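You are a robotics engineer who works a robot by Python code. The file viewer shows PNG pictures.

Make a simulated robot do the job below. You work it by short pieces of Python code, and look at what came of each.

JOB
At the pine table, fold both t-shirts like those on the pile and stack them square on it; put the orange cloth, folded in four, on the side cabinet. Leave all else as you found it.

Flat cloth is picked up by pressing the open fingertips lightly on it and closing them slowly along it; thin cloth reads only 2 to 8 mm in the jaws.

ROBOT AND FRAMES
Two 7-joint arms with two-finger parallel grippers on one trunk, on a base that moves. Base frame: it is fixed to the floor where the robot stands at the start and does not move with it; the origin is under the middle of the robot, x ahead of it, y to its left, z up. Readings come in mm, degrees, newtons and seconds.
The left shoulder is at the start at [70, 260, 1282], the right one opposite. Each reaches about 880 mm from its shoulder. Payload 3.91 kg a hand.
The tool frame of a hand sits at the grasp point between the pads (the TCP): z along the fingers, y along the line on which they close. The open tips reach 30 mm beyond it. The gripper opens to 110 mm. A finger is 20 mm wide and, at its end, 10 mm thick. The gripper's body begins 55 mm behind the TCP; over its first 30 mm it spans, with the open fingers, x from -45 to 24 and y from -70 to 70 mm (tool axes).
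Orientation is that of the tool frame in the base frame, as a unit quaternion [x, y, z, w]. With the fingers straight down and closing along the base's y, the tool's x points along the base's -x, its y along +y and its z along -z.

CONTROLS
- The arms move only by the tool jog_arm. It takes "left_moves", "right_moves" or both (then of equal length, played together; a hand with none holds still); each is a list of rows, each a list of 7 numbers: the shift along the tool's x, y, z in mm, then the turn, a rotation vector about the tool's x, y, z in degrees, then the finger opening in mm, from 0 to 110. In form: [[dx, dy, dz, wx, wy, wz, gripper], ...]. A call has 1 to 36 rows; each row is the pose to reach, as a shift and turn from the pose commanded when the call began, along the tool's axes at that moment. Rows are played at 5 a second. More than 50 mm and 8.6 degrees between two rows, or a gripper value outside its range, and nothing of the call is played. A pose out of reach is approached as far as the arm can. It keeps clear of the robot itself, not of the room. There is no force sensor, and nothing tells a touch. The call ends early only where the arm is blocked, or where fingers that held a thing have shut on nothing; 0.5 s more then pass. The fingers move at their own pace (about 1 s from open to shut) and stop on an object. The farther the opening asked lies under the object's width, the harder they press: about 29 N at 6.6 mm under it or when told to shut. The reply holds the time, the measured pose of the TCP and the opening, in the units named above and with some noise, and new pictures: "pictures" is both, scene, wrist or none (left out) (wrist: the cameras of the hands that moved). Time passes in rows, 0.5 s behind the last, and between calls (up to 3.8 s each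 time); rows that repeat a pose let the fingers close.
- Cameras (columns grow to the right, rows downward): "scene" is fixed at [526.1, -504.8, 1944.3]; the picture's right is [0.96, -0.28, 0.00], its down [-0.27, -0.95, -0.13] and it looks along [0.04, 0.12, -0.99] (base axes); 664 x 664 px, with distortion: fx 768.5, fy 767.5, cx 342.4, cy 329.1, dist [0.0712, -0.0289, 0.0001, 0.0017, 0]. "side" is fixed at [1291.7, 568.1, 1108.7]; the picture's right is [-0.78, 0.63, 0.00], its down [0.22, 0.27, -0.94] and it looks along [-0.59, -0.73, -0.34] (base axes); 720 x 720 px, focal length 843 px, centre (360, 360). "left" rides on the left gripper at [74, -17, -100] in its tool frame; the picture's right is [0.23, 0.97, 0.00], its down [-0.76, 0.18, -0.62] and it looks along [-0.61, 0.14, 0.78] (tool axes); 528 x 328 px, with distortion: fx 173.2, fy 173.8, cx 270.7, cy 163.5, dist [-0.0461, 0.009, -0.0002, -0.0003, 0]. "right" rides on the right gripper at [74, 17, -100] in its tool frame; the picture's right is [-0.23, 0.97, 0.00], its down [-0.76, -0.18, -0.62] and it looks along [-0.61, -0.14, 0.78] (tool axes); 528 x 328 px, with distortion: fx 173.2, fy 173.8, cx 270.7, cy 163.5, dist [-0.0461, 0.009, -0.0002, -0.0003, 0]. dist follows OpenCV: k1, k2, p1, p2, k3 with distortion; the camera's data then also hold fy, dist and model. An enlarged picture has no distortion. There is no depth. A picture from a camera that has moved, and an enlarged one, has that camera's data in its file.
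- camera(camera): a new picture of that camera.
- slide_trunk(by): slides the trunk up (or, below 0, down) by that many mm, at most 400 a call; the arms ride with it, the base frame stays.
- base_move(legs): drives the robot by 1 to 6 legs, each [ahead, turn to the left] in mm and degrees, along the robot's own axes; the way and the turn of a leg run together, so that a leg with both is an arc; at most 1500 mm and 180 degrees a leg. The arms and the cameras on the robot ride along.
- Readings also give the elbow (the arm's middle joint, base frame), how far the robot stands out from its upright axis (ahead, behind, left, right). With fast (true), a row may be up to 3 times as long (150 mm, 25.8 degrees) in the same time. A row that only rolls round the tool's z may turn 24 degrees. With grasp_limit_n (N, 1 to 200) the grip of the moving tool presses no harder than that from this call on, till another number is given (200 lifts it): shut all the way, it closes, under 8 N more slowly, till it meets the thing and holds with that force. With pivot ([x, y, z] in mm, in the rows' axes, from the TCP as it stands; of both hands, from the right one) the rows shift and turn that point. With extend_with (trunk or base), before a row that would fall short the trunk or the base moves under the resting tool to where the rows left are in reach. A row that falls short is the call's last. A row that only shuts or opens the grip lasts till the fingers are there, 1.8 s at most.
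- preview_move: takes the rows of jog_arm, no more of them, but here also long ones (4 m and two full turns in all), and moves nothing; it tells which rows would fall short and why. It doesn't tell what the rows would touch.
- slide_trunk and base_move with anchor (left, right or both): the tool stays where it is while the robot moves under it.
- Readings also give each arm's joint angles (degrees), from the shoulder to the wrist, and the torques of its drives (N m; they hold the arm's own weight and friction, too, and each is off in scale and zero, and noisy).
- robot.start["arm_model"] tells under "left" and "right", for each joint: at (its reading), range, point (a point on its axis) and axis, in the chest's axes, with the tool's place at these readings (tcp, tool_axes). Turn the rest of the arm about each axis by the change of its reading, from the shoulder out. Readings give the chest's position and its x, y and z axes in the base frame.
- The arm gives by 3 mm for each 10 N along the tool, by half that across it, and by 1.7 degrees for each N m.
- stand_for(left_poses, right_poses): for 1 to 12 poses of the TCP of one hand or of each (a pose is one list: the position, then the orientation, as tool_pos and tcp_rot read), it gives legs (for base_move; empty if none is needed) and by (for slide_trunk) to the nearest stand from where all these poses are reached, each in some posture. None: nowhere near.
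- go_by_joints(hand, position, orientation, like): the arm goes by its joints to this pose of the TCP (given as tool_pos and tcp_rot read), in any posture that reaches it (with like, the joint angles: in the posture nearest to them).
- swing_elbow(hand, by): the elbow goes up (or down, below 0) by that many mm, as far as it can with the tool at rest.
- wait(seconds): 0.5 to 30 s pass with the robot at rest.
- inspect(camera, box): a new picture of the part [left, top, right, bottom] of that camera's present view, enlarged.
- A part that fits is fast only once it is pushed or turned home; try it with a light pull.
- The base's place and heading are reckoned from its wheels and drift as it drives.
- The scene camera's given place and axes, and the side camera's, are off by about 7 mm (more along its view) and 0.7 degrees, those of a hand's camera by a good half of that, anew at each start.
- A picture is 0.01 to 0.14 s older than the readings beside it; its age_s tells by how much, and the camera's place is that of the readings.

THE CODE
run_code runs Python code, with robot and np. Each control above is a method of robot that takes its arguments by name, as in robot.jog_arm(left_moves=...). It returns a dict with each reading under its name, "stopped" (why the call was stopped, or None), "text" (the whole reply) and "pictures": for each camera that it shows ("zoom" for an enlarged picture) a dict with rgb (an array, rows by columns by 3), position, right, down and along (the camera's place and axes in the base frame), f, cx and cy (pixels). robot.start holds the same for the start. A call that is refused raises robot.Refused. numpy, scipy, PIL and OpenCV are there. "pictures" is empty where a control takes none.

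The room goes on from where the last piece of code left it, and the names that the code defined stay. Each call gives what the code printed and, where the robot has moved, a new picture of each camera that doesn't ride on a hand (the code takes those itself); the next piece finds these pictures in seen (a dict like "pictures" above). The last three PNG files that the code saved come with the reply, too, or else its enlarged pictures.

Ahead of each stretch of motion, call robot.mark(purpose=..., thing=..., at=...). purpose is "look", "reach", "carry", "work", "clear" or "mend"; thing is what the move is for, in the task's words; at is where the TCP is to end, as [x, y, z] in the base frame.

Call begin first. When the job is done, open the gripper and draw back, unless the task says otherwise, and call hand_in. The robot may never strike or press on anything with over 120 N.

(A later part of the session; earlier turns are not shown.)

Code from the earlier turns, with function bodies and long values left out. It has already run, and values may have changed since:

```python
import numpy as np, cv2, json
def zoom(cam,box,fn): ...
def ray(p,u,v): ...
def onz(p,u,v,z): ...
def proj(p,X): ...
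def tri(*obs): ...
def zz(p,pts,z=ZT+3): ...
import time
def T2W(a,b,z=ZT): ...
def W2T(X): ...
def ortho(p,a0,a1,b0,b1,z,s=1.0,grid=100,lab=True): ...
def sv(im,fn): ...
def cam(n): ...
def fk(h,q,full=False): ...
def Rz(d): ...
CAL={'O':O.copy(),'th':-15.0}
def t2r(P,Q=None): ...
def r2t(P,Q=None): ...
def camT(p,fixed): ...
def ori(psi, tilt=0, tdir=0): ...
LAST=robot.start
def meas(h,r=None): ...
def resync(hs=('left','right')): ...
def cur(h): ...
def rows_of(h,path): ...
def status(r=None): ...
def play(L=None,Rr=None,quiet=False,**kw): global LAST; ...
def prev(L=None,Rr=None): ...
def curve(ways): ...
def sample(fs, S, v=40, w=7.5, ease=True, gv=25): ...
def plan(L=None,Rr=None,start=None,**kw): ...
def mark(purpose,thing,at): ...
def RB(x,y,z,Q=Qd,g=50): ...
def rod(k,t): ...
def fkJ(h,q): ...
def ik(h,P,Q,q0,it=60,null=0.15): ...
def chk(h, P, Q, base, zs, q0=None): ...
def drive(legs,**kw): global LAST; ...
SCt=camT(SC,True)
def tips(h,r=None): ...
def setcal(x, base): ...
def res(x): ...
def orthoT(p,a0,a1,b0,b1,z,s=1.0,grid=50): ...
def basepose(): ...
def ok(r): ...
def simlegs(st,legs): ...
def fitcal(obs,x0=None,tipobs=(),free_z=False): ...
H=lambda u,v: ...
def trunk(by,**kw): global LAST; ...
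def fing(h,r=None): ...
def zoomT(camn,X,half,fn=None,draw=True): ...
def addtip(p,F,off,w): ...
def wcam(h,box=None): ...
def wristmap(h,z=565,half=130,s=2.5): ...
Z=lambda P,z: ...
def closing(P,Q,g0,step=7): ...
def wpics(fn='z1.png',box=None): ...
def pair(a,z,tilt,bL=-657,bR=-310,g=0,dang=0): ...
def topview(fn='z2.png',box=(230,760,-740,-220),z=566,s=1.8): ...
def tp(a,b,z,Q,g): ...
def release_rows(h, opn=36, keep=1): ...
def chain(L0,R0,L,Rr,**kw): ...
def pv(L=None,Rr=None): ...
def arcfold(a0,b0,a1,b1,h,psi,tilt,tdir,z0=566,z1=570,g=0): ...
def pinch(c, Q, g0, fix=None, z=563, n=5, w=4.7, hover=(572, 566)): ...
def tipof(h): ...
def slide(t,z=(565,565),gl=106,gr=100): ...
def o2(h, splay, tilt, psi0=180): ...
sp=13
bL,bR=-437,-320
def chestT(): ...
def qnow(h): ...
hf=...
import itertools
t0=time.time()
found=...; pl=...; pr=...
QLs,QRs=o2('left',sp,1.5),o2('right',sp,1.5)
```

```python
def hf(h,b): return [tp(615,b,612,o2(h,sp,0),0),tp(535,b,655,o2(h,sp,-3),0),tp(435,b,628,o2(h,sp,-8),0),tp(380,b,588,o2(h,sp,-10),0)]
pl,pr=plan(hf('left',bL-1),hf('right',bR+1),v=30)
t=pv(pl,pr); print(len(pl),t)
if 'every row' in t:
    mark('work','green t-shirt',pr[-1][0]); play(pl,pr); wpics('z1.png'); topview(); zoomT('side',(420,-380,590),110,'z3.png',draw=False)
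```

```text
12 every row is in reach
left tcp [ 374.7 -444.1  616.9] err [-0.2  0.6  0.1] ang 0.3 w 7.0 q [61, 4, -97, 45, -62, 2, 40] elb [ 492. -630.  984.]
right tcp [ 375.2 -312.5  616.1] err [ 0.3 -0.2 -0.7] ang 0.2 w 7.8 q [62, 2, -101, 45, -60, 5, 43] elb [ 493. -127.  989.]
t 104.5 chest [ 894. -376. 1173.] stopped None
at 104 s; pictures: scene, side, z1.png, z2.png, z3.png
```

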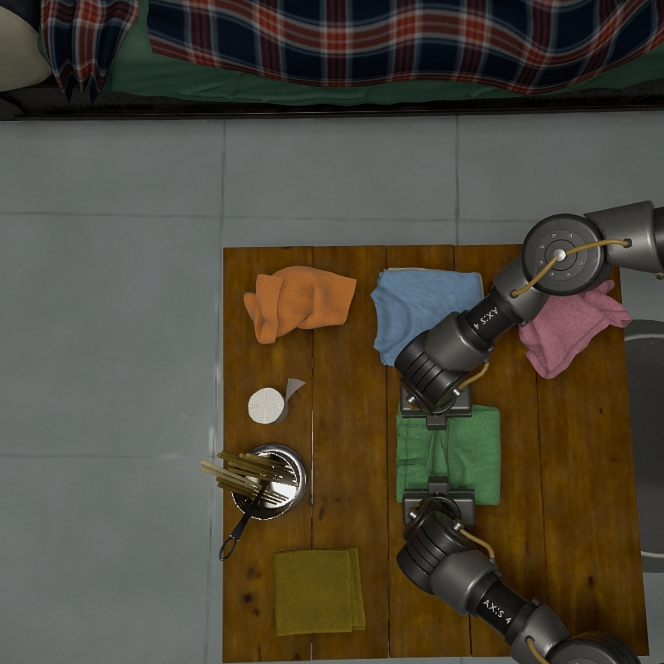

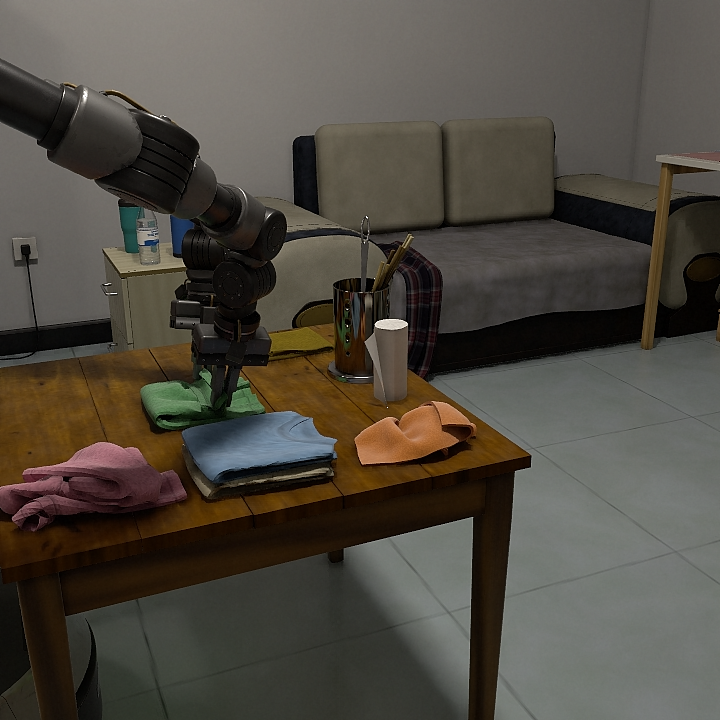

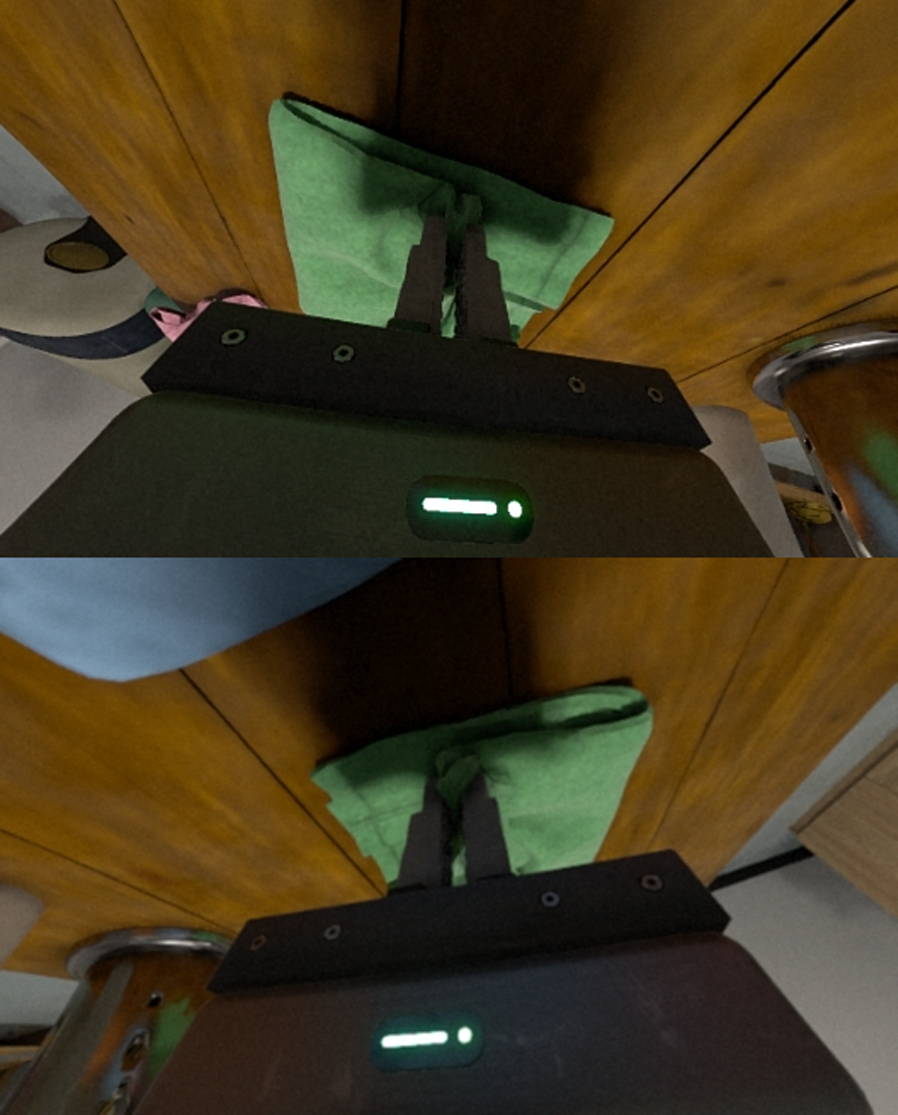

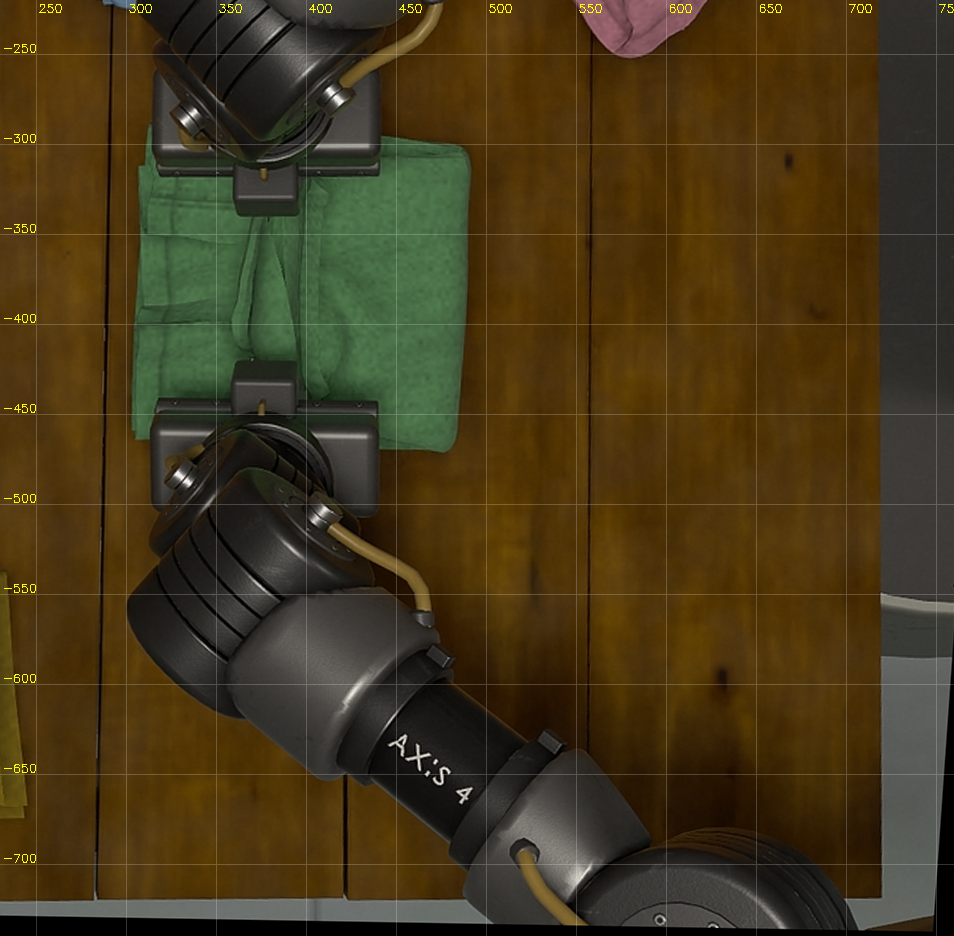

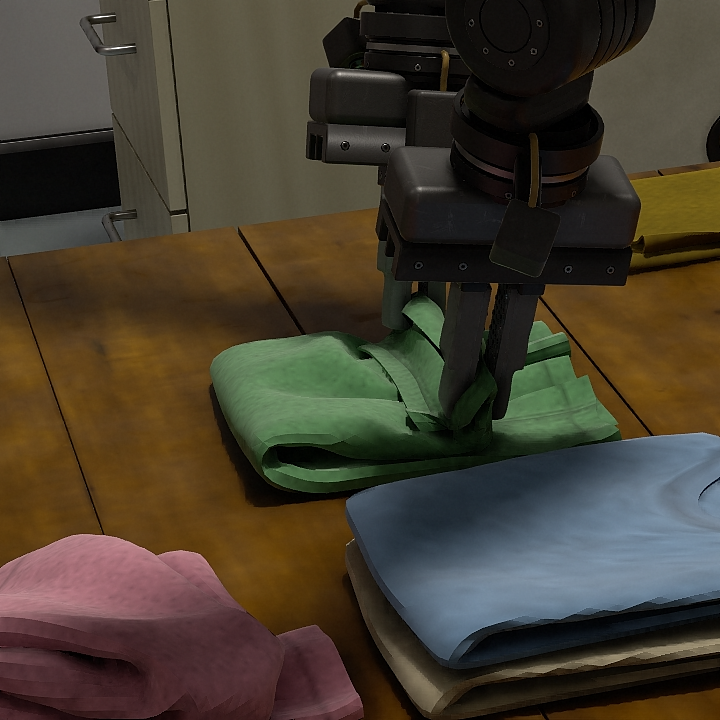

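```python
tl,tr_=tipof('left'),tipof('right')
bL,bR=-446,-325
def up_rel(h,t,b,a2):
    return [tp(t[0]-4,t[1],t[2]+5,o2(h,sp,-6),38),tp(t[0]-6,t[1],t[2]+45,o2(h,sp,0),48),tp(t[0]+55,b,t[2]+50,o2(h,sp,4),52),tp(a2,b,606,o2(h,sp,5),52)]
pl,pr=plan(up_rel('left',tl,bL,464),up_rel('right',tr_,bR,469),v=lambda s:18 if s<1.5 else 32,gv=16)
t=pv(pl,pr); print(len(pl),t)
if 'every row' in t:
    mark('reach','green t-shirt',pr[-1][0]); play(pl,pr); sv(np.hstack([wristmap('left',576),wristmap('right',576)]),'z1.png'); topview(); zoomT('side',(420,-380,590),110,'z3.png',draw=False)
```

```text
9 every row is in reach
left tcp [ 467.  -452.7  634. ] err [ 0.5  0.  -1.1] ang 0.1 w 52.6 q [55, 21, -96, 92, -54, -32, 58] elb [ 523. -739.  962.]
right tcp [ 471.5 -318.   633.6] err [-0.1  0.3 -1.5] ang 0.4 w 52.6 q [58, 17, -101, 91, -53, -31, 62] elb [516. -32. 969.]
t 106.8 chest [ 893. -377. 1173.] stopped None
at 107 s; pictures: scene, side, z1.png, z2.png, z3.png
```

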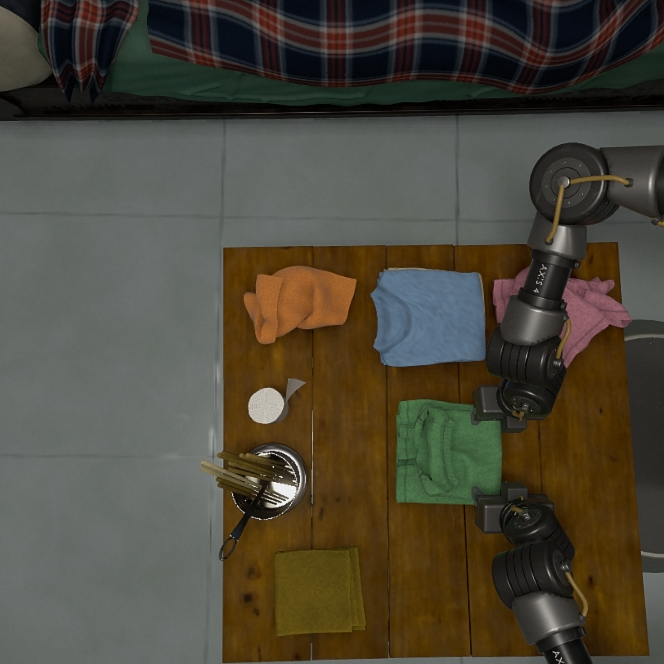

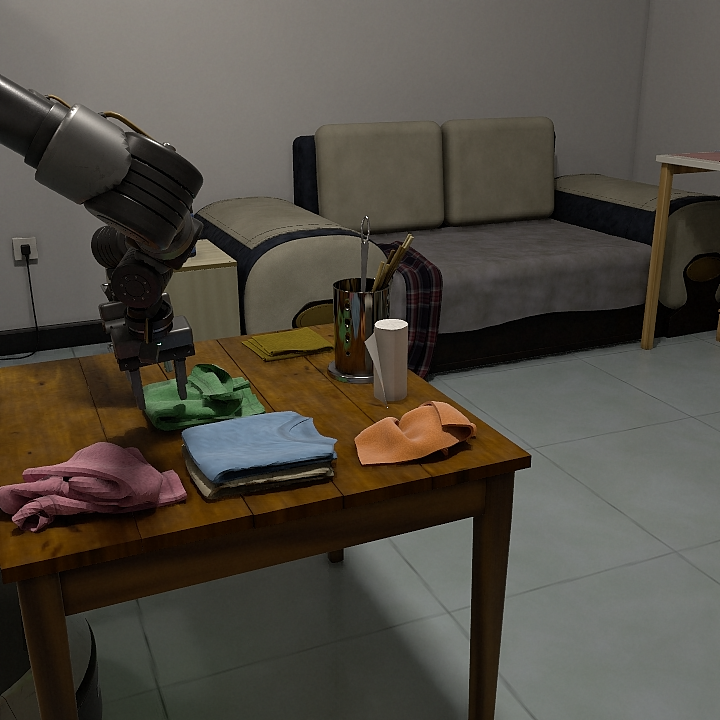

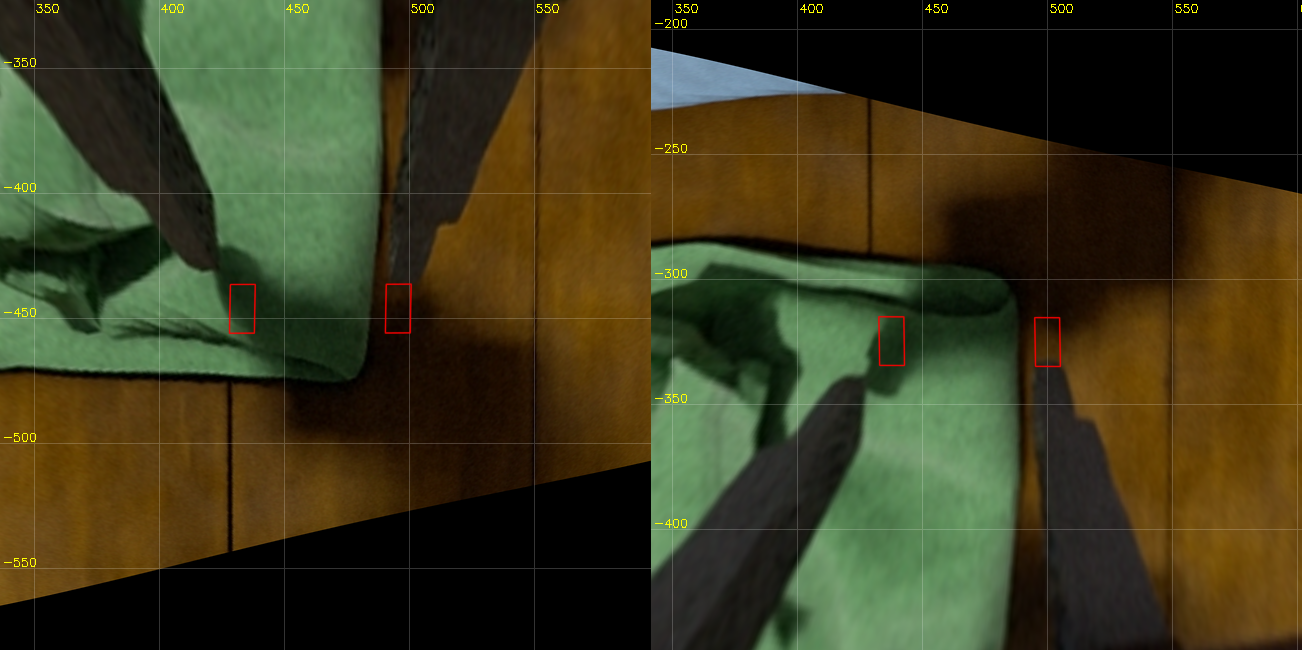

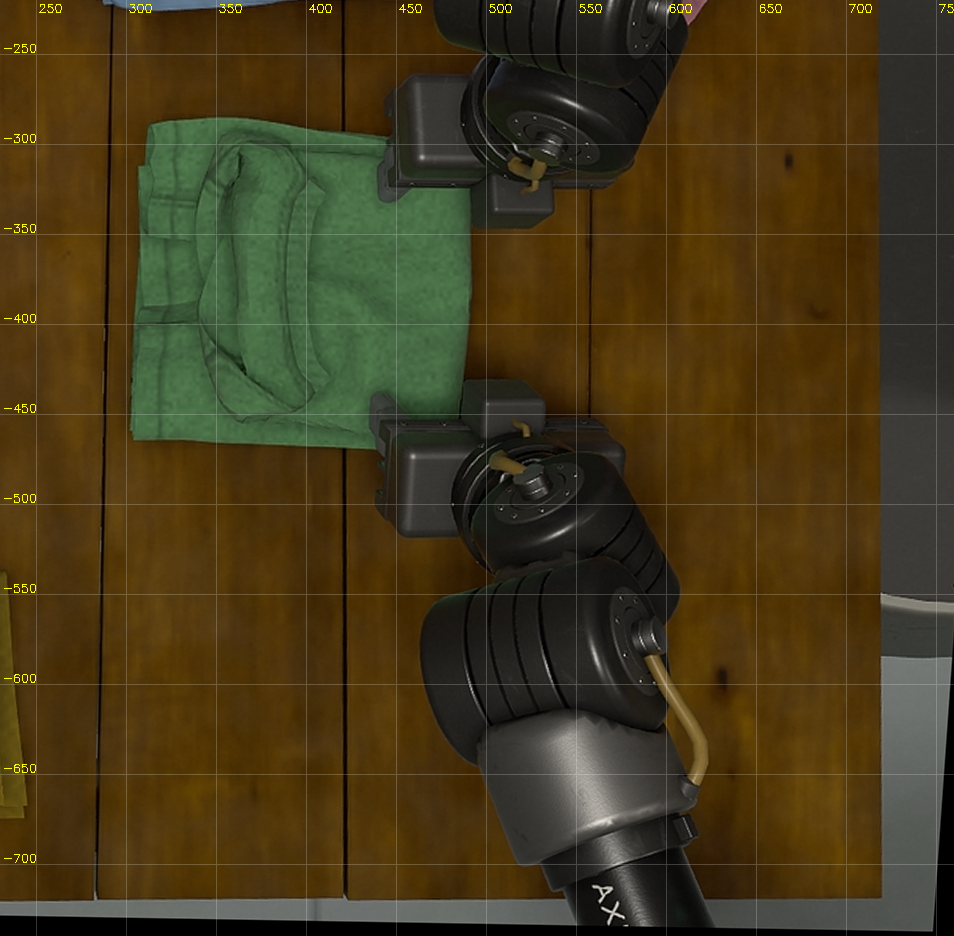

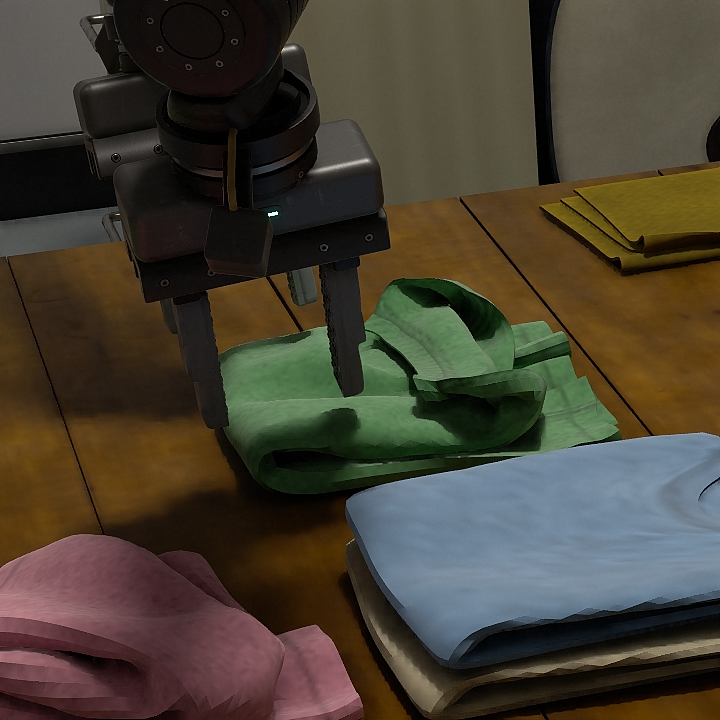

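```python
def foldpinch(h,ai,b,zi,g0=46,w=9,dh=5.2,n=6,hover=(24,10,3),psi0=180,sp=13):
    def pose(g,dz,cmd=None):
        t=min(14,np.degrees(np.arcsin(dh/(g+10)))); Q=o2(h,sp,t,psi0); y=Q[:,1]*(-np.sign(Q[2,1]))
        c=np.array([ai,b,zi+dz])+y*g/2; return tp(*c,Q,g if cmd is None else cmd)
    out=[pose(g0,d) for d in (*hover,0)]
    for k in range(1,n+1): out.append(pose(g0+(14-g0)*k/n,0))
    return out+[pose(w,0,0)]*3
bL,bR=-443,-328
pl,pr=foldpinch('left',440,bL,569.3),foldpinch('right',446,bR,569.3)
t=pv(pl,pr); print(t)
if 'every row' in t:
    mark('reach','green t-shirt',pr[-1][0]); play(pl,pr); wpics('z1.png',[130,40,410,214]); zoomT('side',(420,-380,590),110,'z3.png',draw=False)
```

```text
every row is in reach
left tcp [ 453.1 -449.3  599.4] err [1.6 0.5 2.9] ang 0.5 w 9.0 q [51, 21, -100, 88, -39, -39, 46] elb [ 541. -740.  939.]
right tcp [ 458.5 -322.2  598.1] err [ 1.1 -0.9  1.6] ang 0.4 w 8.2 q [53, 17, -104, 87, -39, -38, 51] elb [532. -35. 945.]
t 109.4 chest [ 895. -376. 1173.] stopped None
at 110 s; pictures: scene, side, z1.png, z3.png
```

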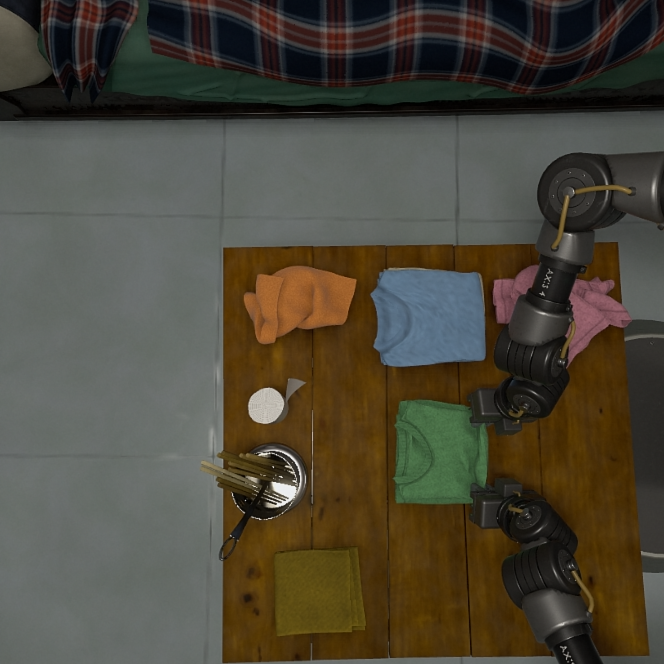

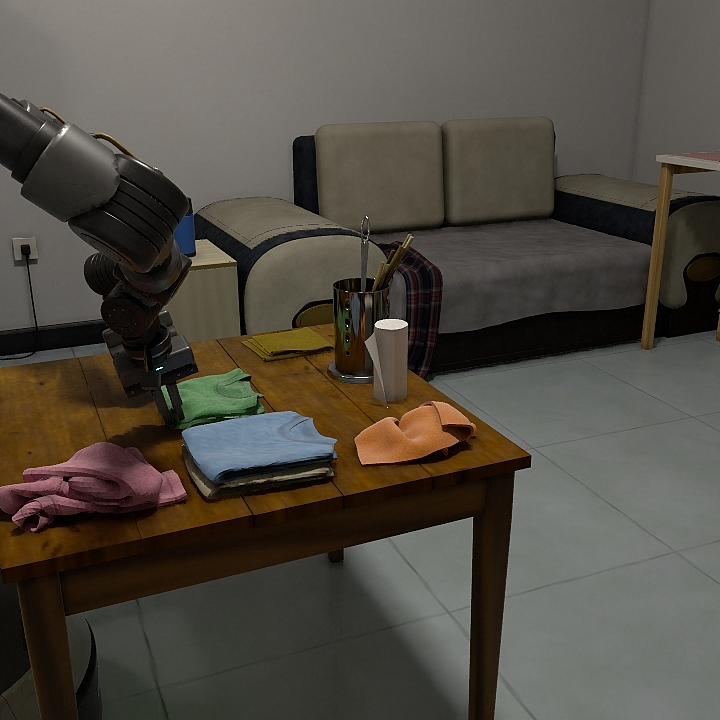

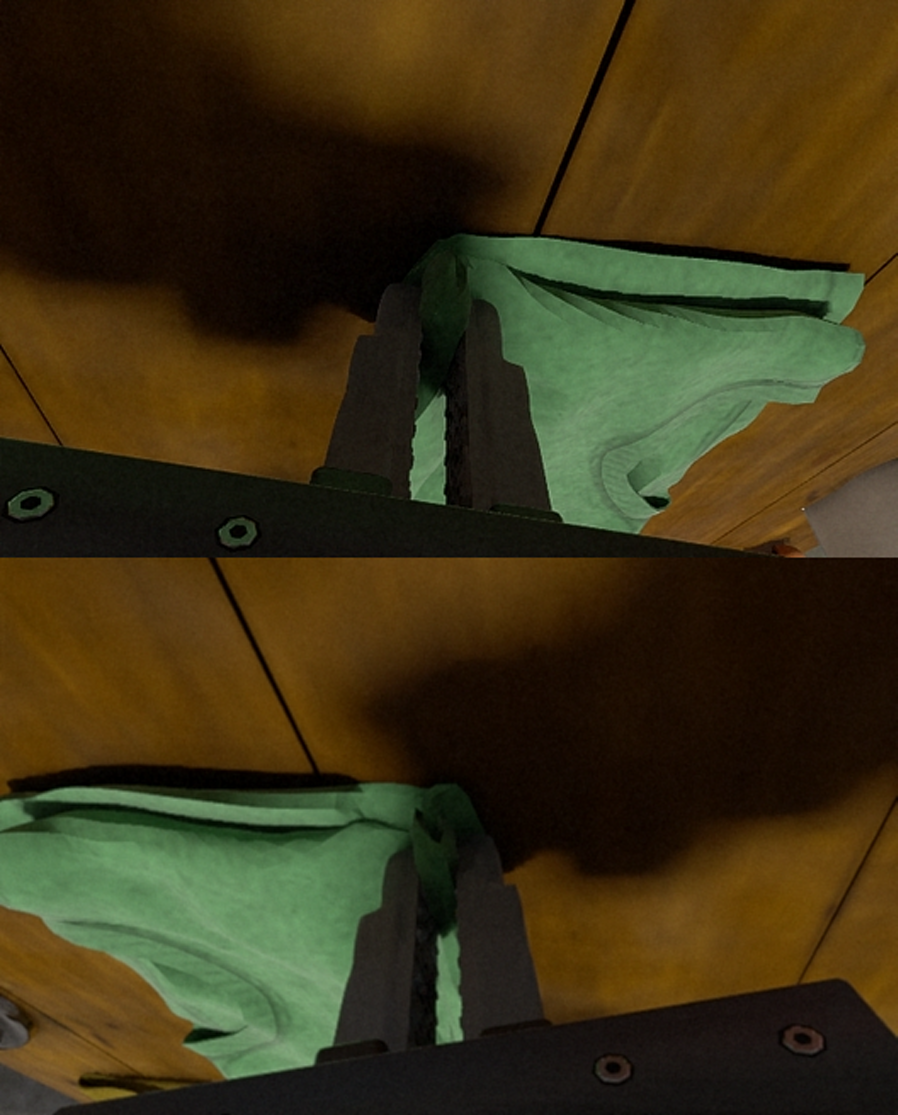

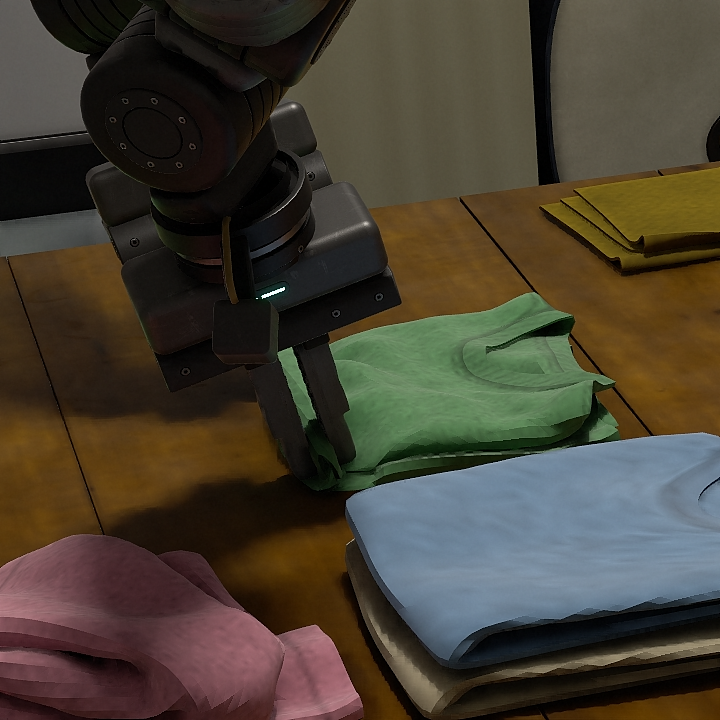

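```python
tl,tr_=tipof('left'),tipof('right'); print(tl,tr_)
pl,pr=plan([tp(tl[0]-12,tl[1],650,o2('left',sp,22),0),tp(tl[0]-40,tl[1]+4,775,o2('left',sp,30),0)],[tp(tr_[0]-12,tr_[1],650,o2('right',sp,22),0),tp(tr_[0]-40,tr_[1]+5,775,o2('right',sp,30),0)],v=30)
t=pv(pl,pr); print(t)
if 'every row' in t:
    mark('carry','green t-shirt',(424,-141,640)); play(pl,pr)
    print(LAST['left_gripper_width'],LAST['right_gripper_width'])
    if min(LAST['left_gripper_width'],LAST['right_gripper_width'])>3:
        drive([[0,-21]]); status()
    wpics('z1.png'); zoomT('side',tipof('right')-[0,60,70],130,'z3.png')
```

```text
[ 444.36633077 -443.          568.21135147] [ 450.36633077 -328.          568.21135147]
every row is in reach
left tcp [ 419.1 -446.2  799.1] err [ 0.2 -0.4 -1.2] ang 0.3 w 8.2 q [72, 20, -97, 117, -71, -51, 85] elb [ 475. -737. 1055.]
right tcp [ 425.2 -316.1  799.6] err [ 0.2  0.1 -0.7] ang 0.2 w 7.4 q [73, 18, -99, 117, -72, -51, 88] elb [ 472.  -30. 1062.]
t 112.3 chest [ 893. -377. 1172.] stopped None
8.2 7.4
base [ 891. -379.   -5.] 159.47457529540523 stands [500.0, 280.0, 420.0, 410.0] None
left tcp [ 424.5 -275.9  799.1] err [0. 0. 0.] ang 0.0 w 8.2 q [72, 20, -97, 117, -71, -51, 85] elb [ 375. -569. 1055.]
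right tcp [ 474.8 -156.3  798.7] err [0. 0. 0.] ang 0.0 w 7.4 q [73, 18, -99, 117, -72, -51, 88] elb [ 619.   96. 1061.]
t 114.1 chest [ 893. -376. 1172.] stopped None
at 115 s; pictures: scene, side, z1.png, z3.png
```

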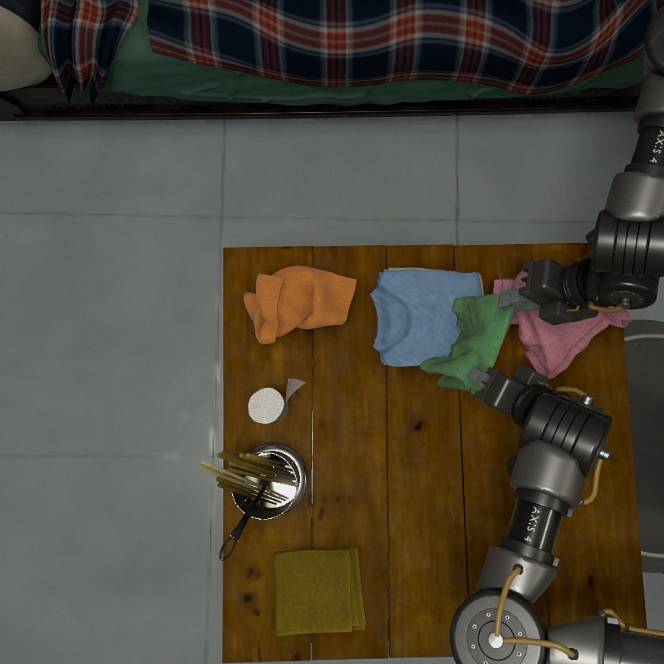

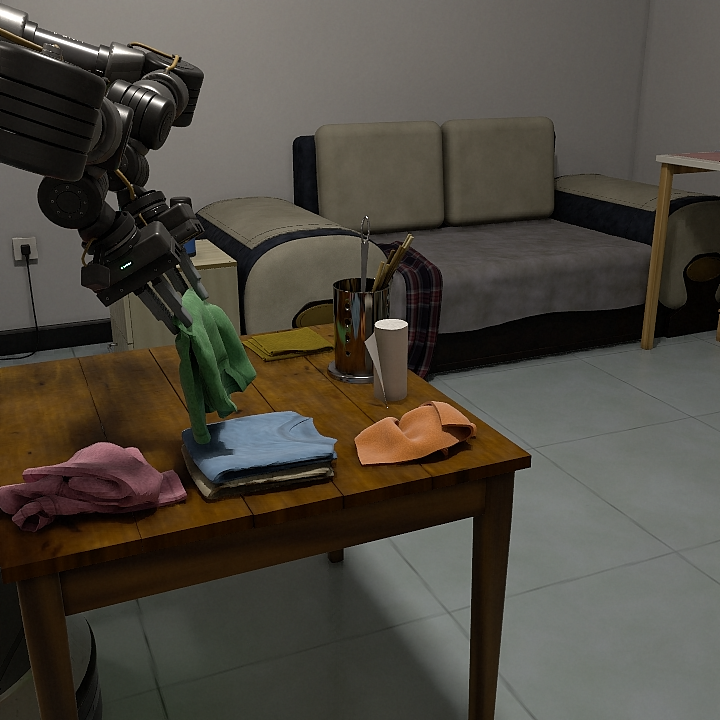

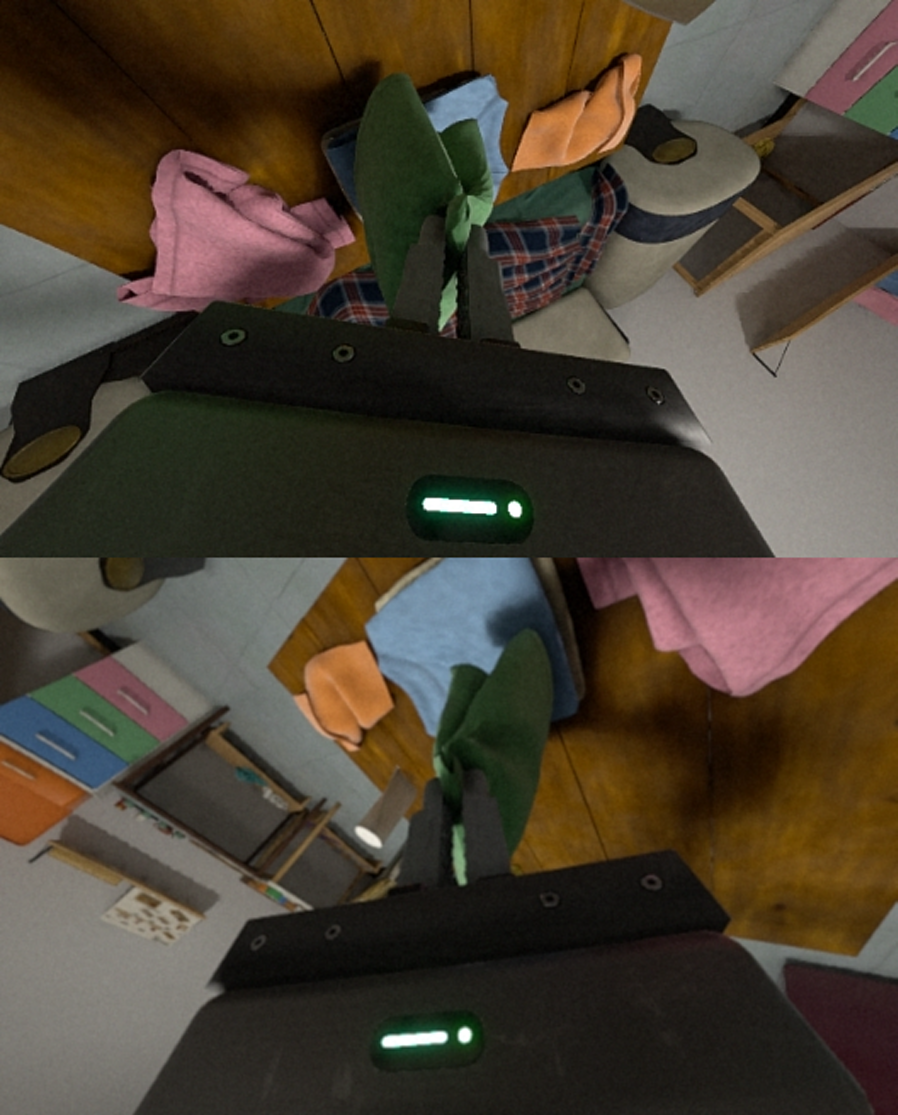

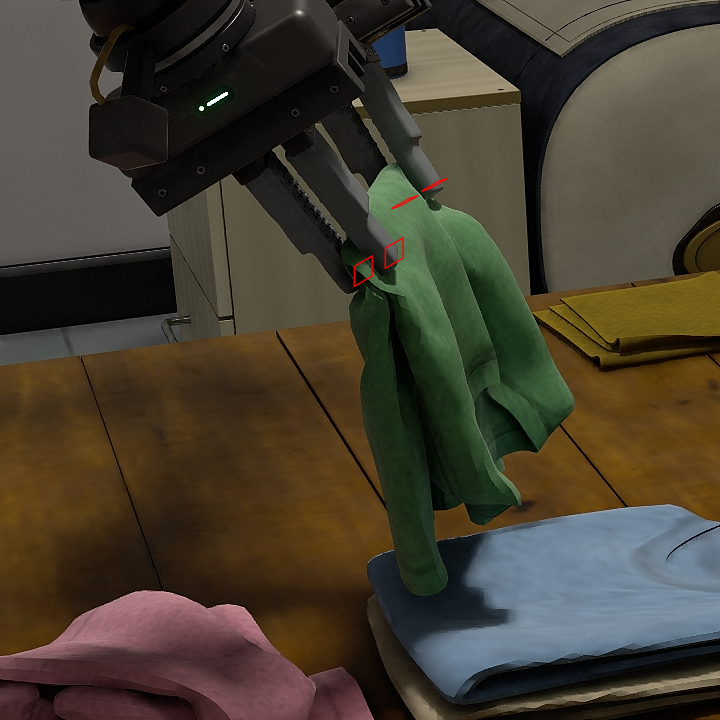

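```python
ps,im=zoomT('scene',(tipof('right')+tipof('left'))/2-[20,0,0],75); pd,im2=zoomT('side',tipof('right')-[0,60,70],110)
sv(cv2.resize(im,None,fx=1.5,fy=1.5,interpolation=cv2.INTER_CUBIC),'z1.png'); sv(cv2.resize(im2,None,fx=1.5,fy=1.5,interpolation=cv2.INTER_CUBIC),'z2.png')
ims=[orthoT(p,230,620,-300,30,563,1.3,50) for p in (wcam('left'),wcam('right'),SCt)]
sv(np.hstack(ims),'z3.png')
```

```text
at 115 s; pictures: z1.png, z2.png, z3.png
```

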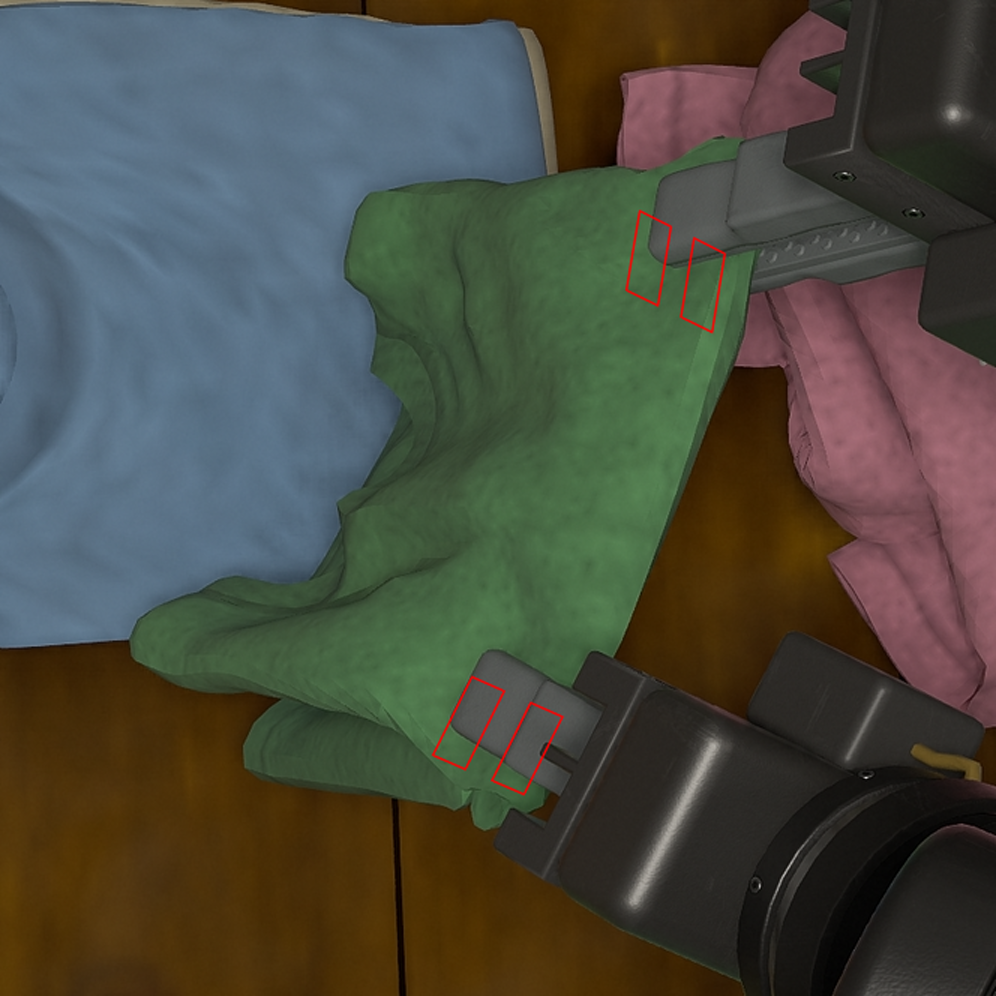

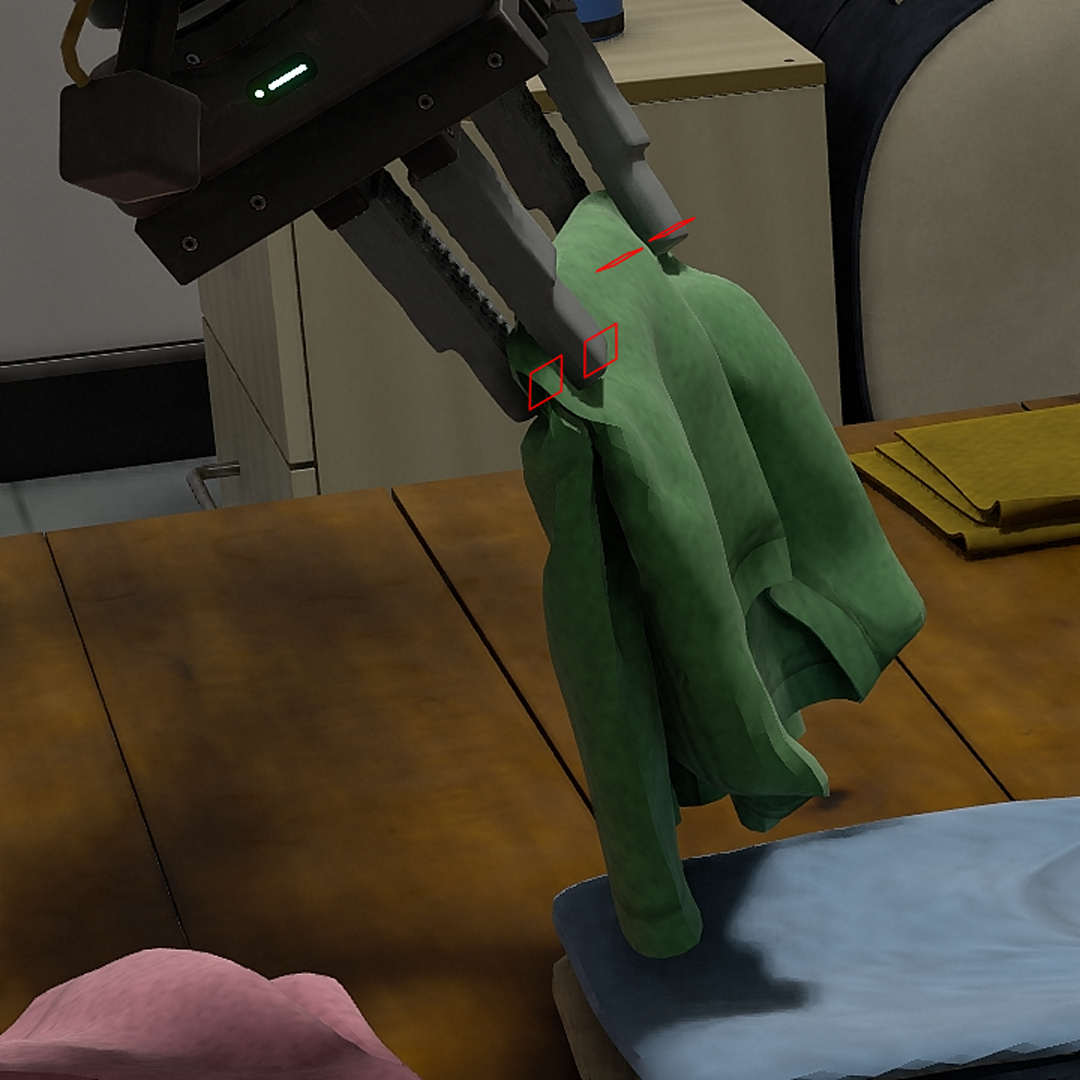

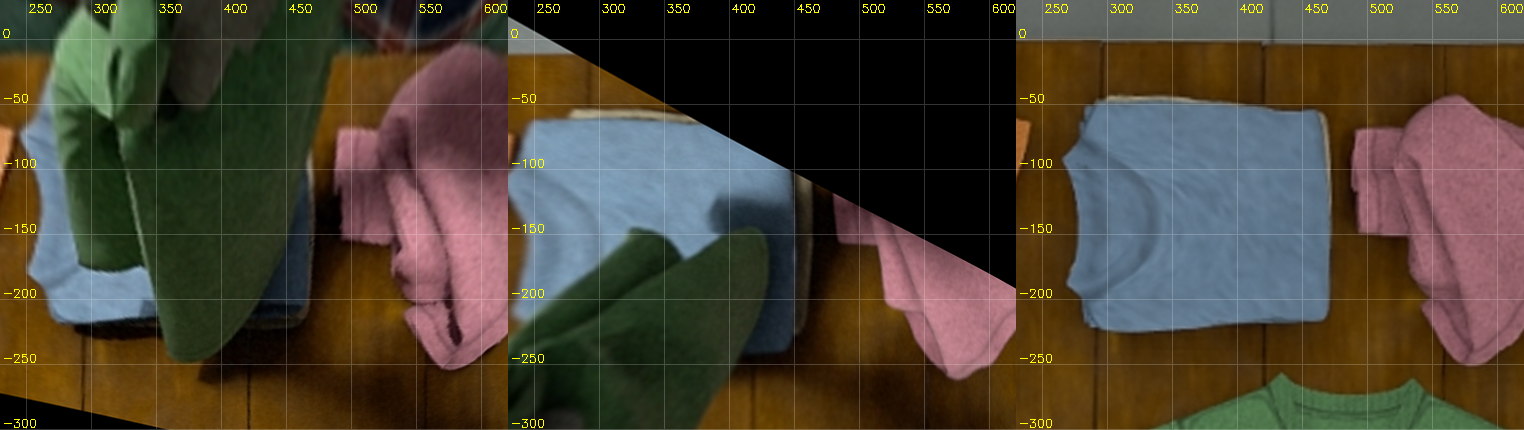

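```python
def shiftcal(da,db):
    # the tool is really at +da,+db of what the frame says
    CAL['O']=CAL['O']-Rz(CAL['th'])@[da,db,0]
shiftcal(3,6)
def two(a,b,z,tilt,psi0=180,half=58.5,g=0):
    n=np.array([-np.sin(np.radians(psi0)),np.cos(np.radians(psi0))])
    return tp(a+n[0]*half,b+n[1]*half,z,o2('left',sp,tilt,psi0),g),tp(a-n[0]*half,b-n[1]*half,z,o2('right',sp,tilt,psi0),g)
ws=[two(350,-160,790,36,172),two(303,-141,782,40)]
ws2=[two(328,-141,756,40),two(385,-141,693,37),two(425,-141,637,32),two(440,-141,615,30)]
pl,pr=plan([w[0] for w in ws],[w[1] for w in ws],v=28)
l2,r2=chain(pl,pr,[w[0] for w in ws2],[w[1] for w in ws2],v=24)
t=pv(l2,r2); print(len(pl),len(l2),t)
if 'every row' in t:
    mark('carry','green t-shirt',ws2[-1][1][0]); play(pl,pr); wpics('z1.png'); zoomT('side',tipof('right')-[0,60,90],110,'z3.png',draw=False); topview(box=(200,560,-320,20),z=600,s=2.5)
```

```text
8 19 every row is in reach
left tcp [ 321.2 -207.   804.1] err [-0.6 -0.8 -0.3] ang 0.2 w 8.2 q [76, 8, -99, 90, -70, -56, 92] elb [ 389. -483. 1072.]
right tcp [321.9 -76.7 804.6] err [ 0.1 -0.9  0.2] ang 0.5 w 7.4 q [73, 26, -96, 88, -32, -25, 20] elb [ 653.  144. 1065.]
t 117.0 chest [ 896. -371. 1172.] stopped None
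at 118 s; pictures: scene, side, z1.png, z3.png, z2.png
```

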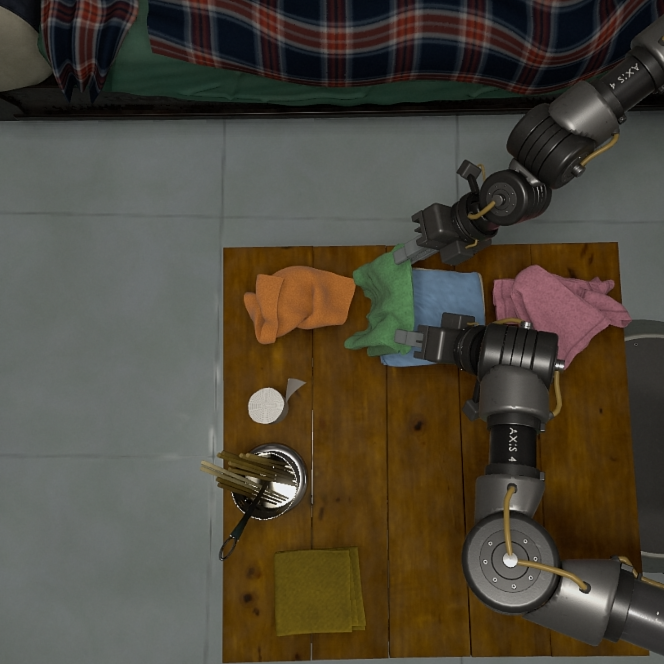

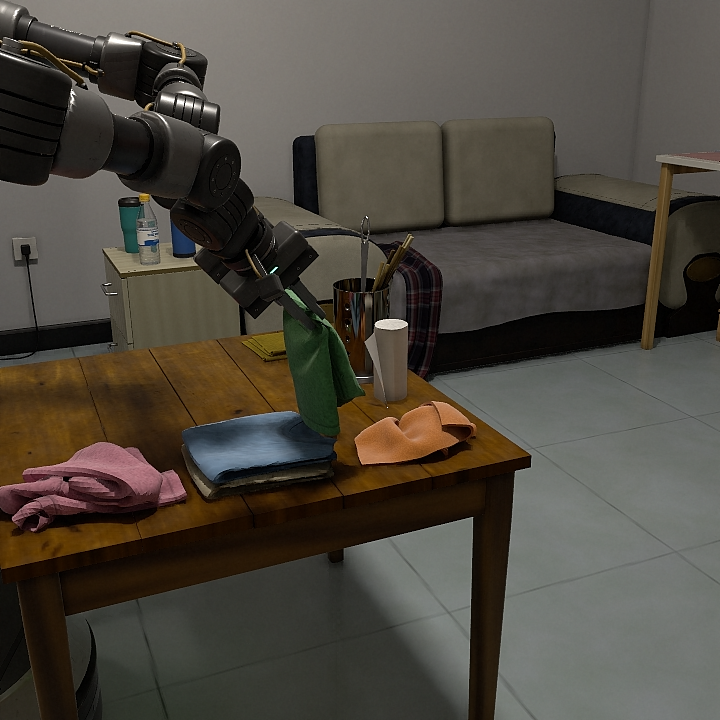

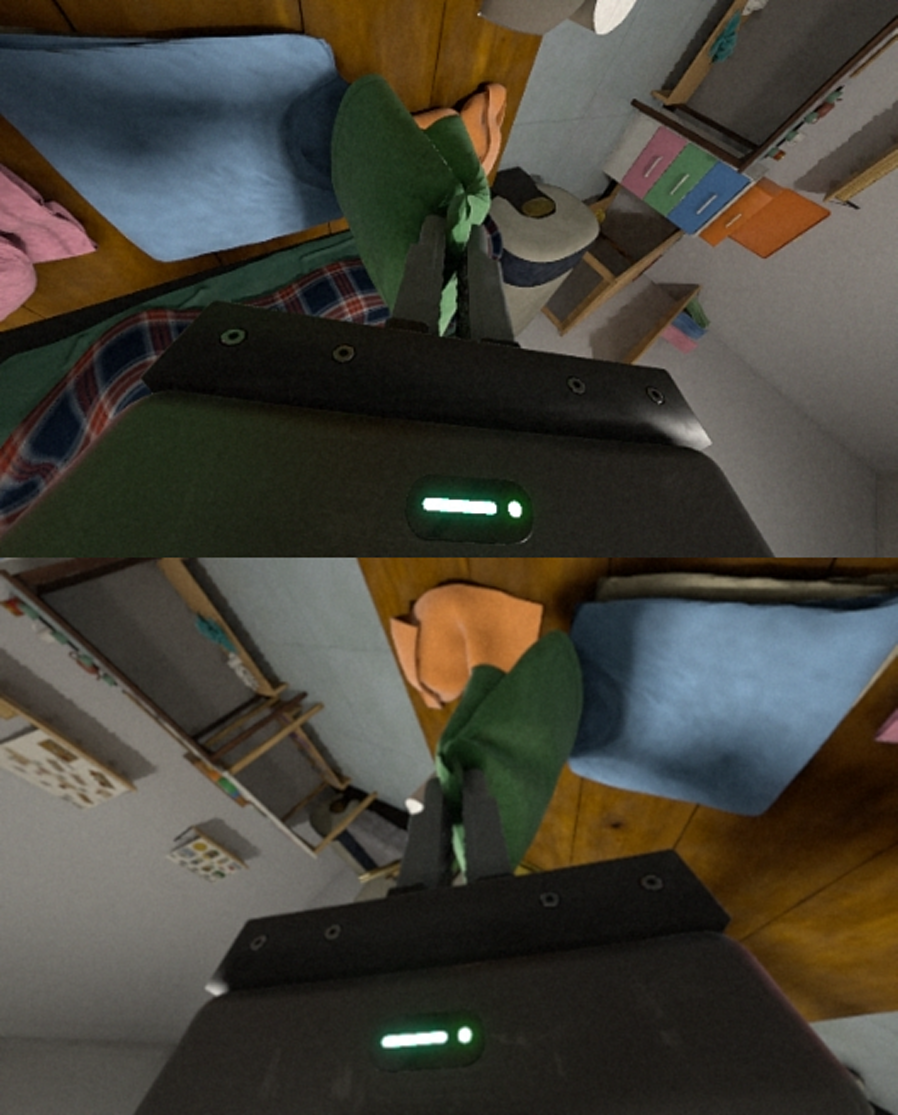

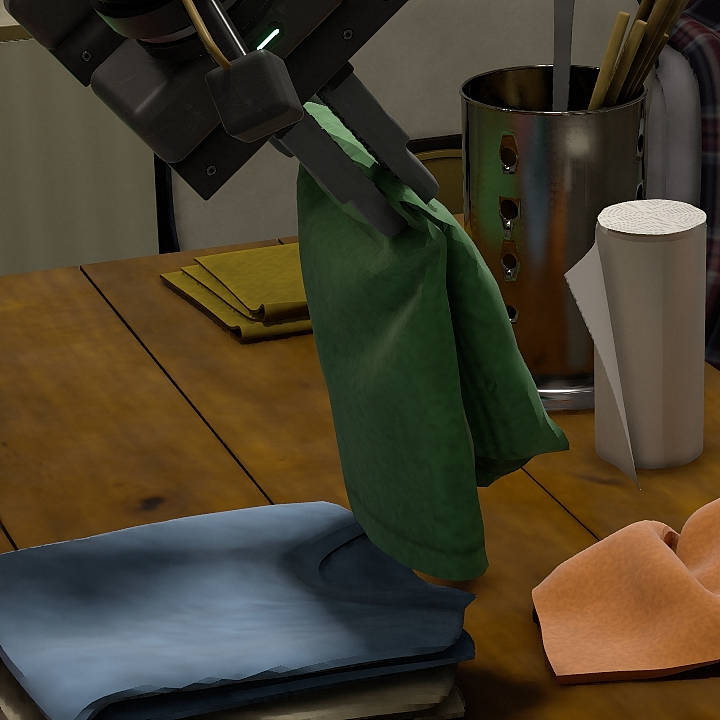

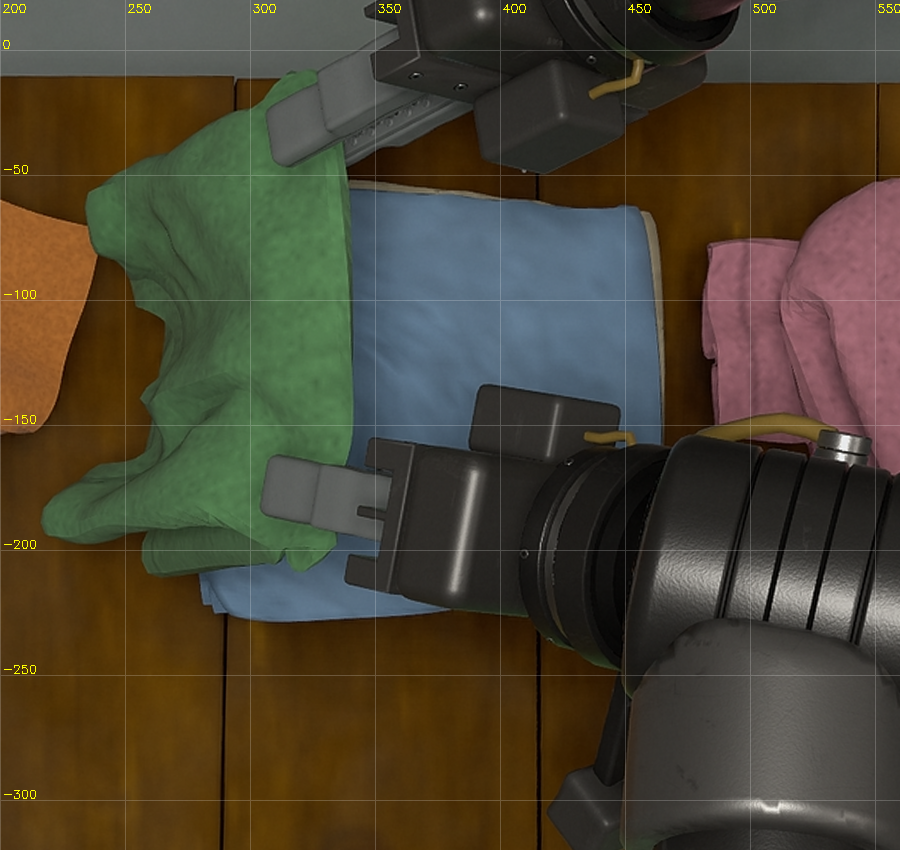

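```python
ws2=[two(330,-143,770,40),two(360,-143,737,40),two(398,-143,688,37),two(428,-143,640,33),two(442,-143,616,30)]
pl,pr=plan([w[0] for w in ws2],[w[1] for w in ws2],v=22)
t=pv(pl,pr); print(len(pl),t)
if 'every row' in t:
    mark('carry','green t-shirt',ws2[-1][1][0]); play(pl,pr); wpics('z1.png'); zoomT('side',(370,-140,610),110,'z3.png',draw=False); topview(box=(200,560,-320,20),z=615,s=2.5)
```

```text
12 every row is in reach
left tcp [ 456.9 -208.3  642.4] err [ 0.3 -0.   1.1] ang 0.4 w 8.2 q [60, 1, -113, 85, -53, -59, 92] elb [ 444. -455.  974.]
right tcp [456.6 -78.2 642.7] err [-0.  -0.4  1.4] ang 0.5 w 7.4 q [58, 30, -105, 90, -20, -29, 14] elb [714. 152. 982.]
t 121.6 chest [ 897. -371. 1172.] stopped None
at 122 s; pictures: scene, side, z1.png, z3.png, z2.png
```

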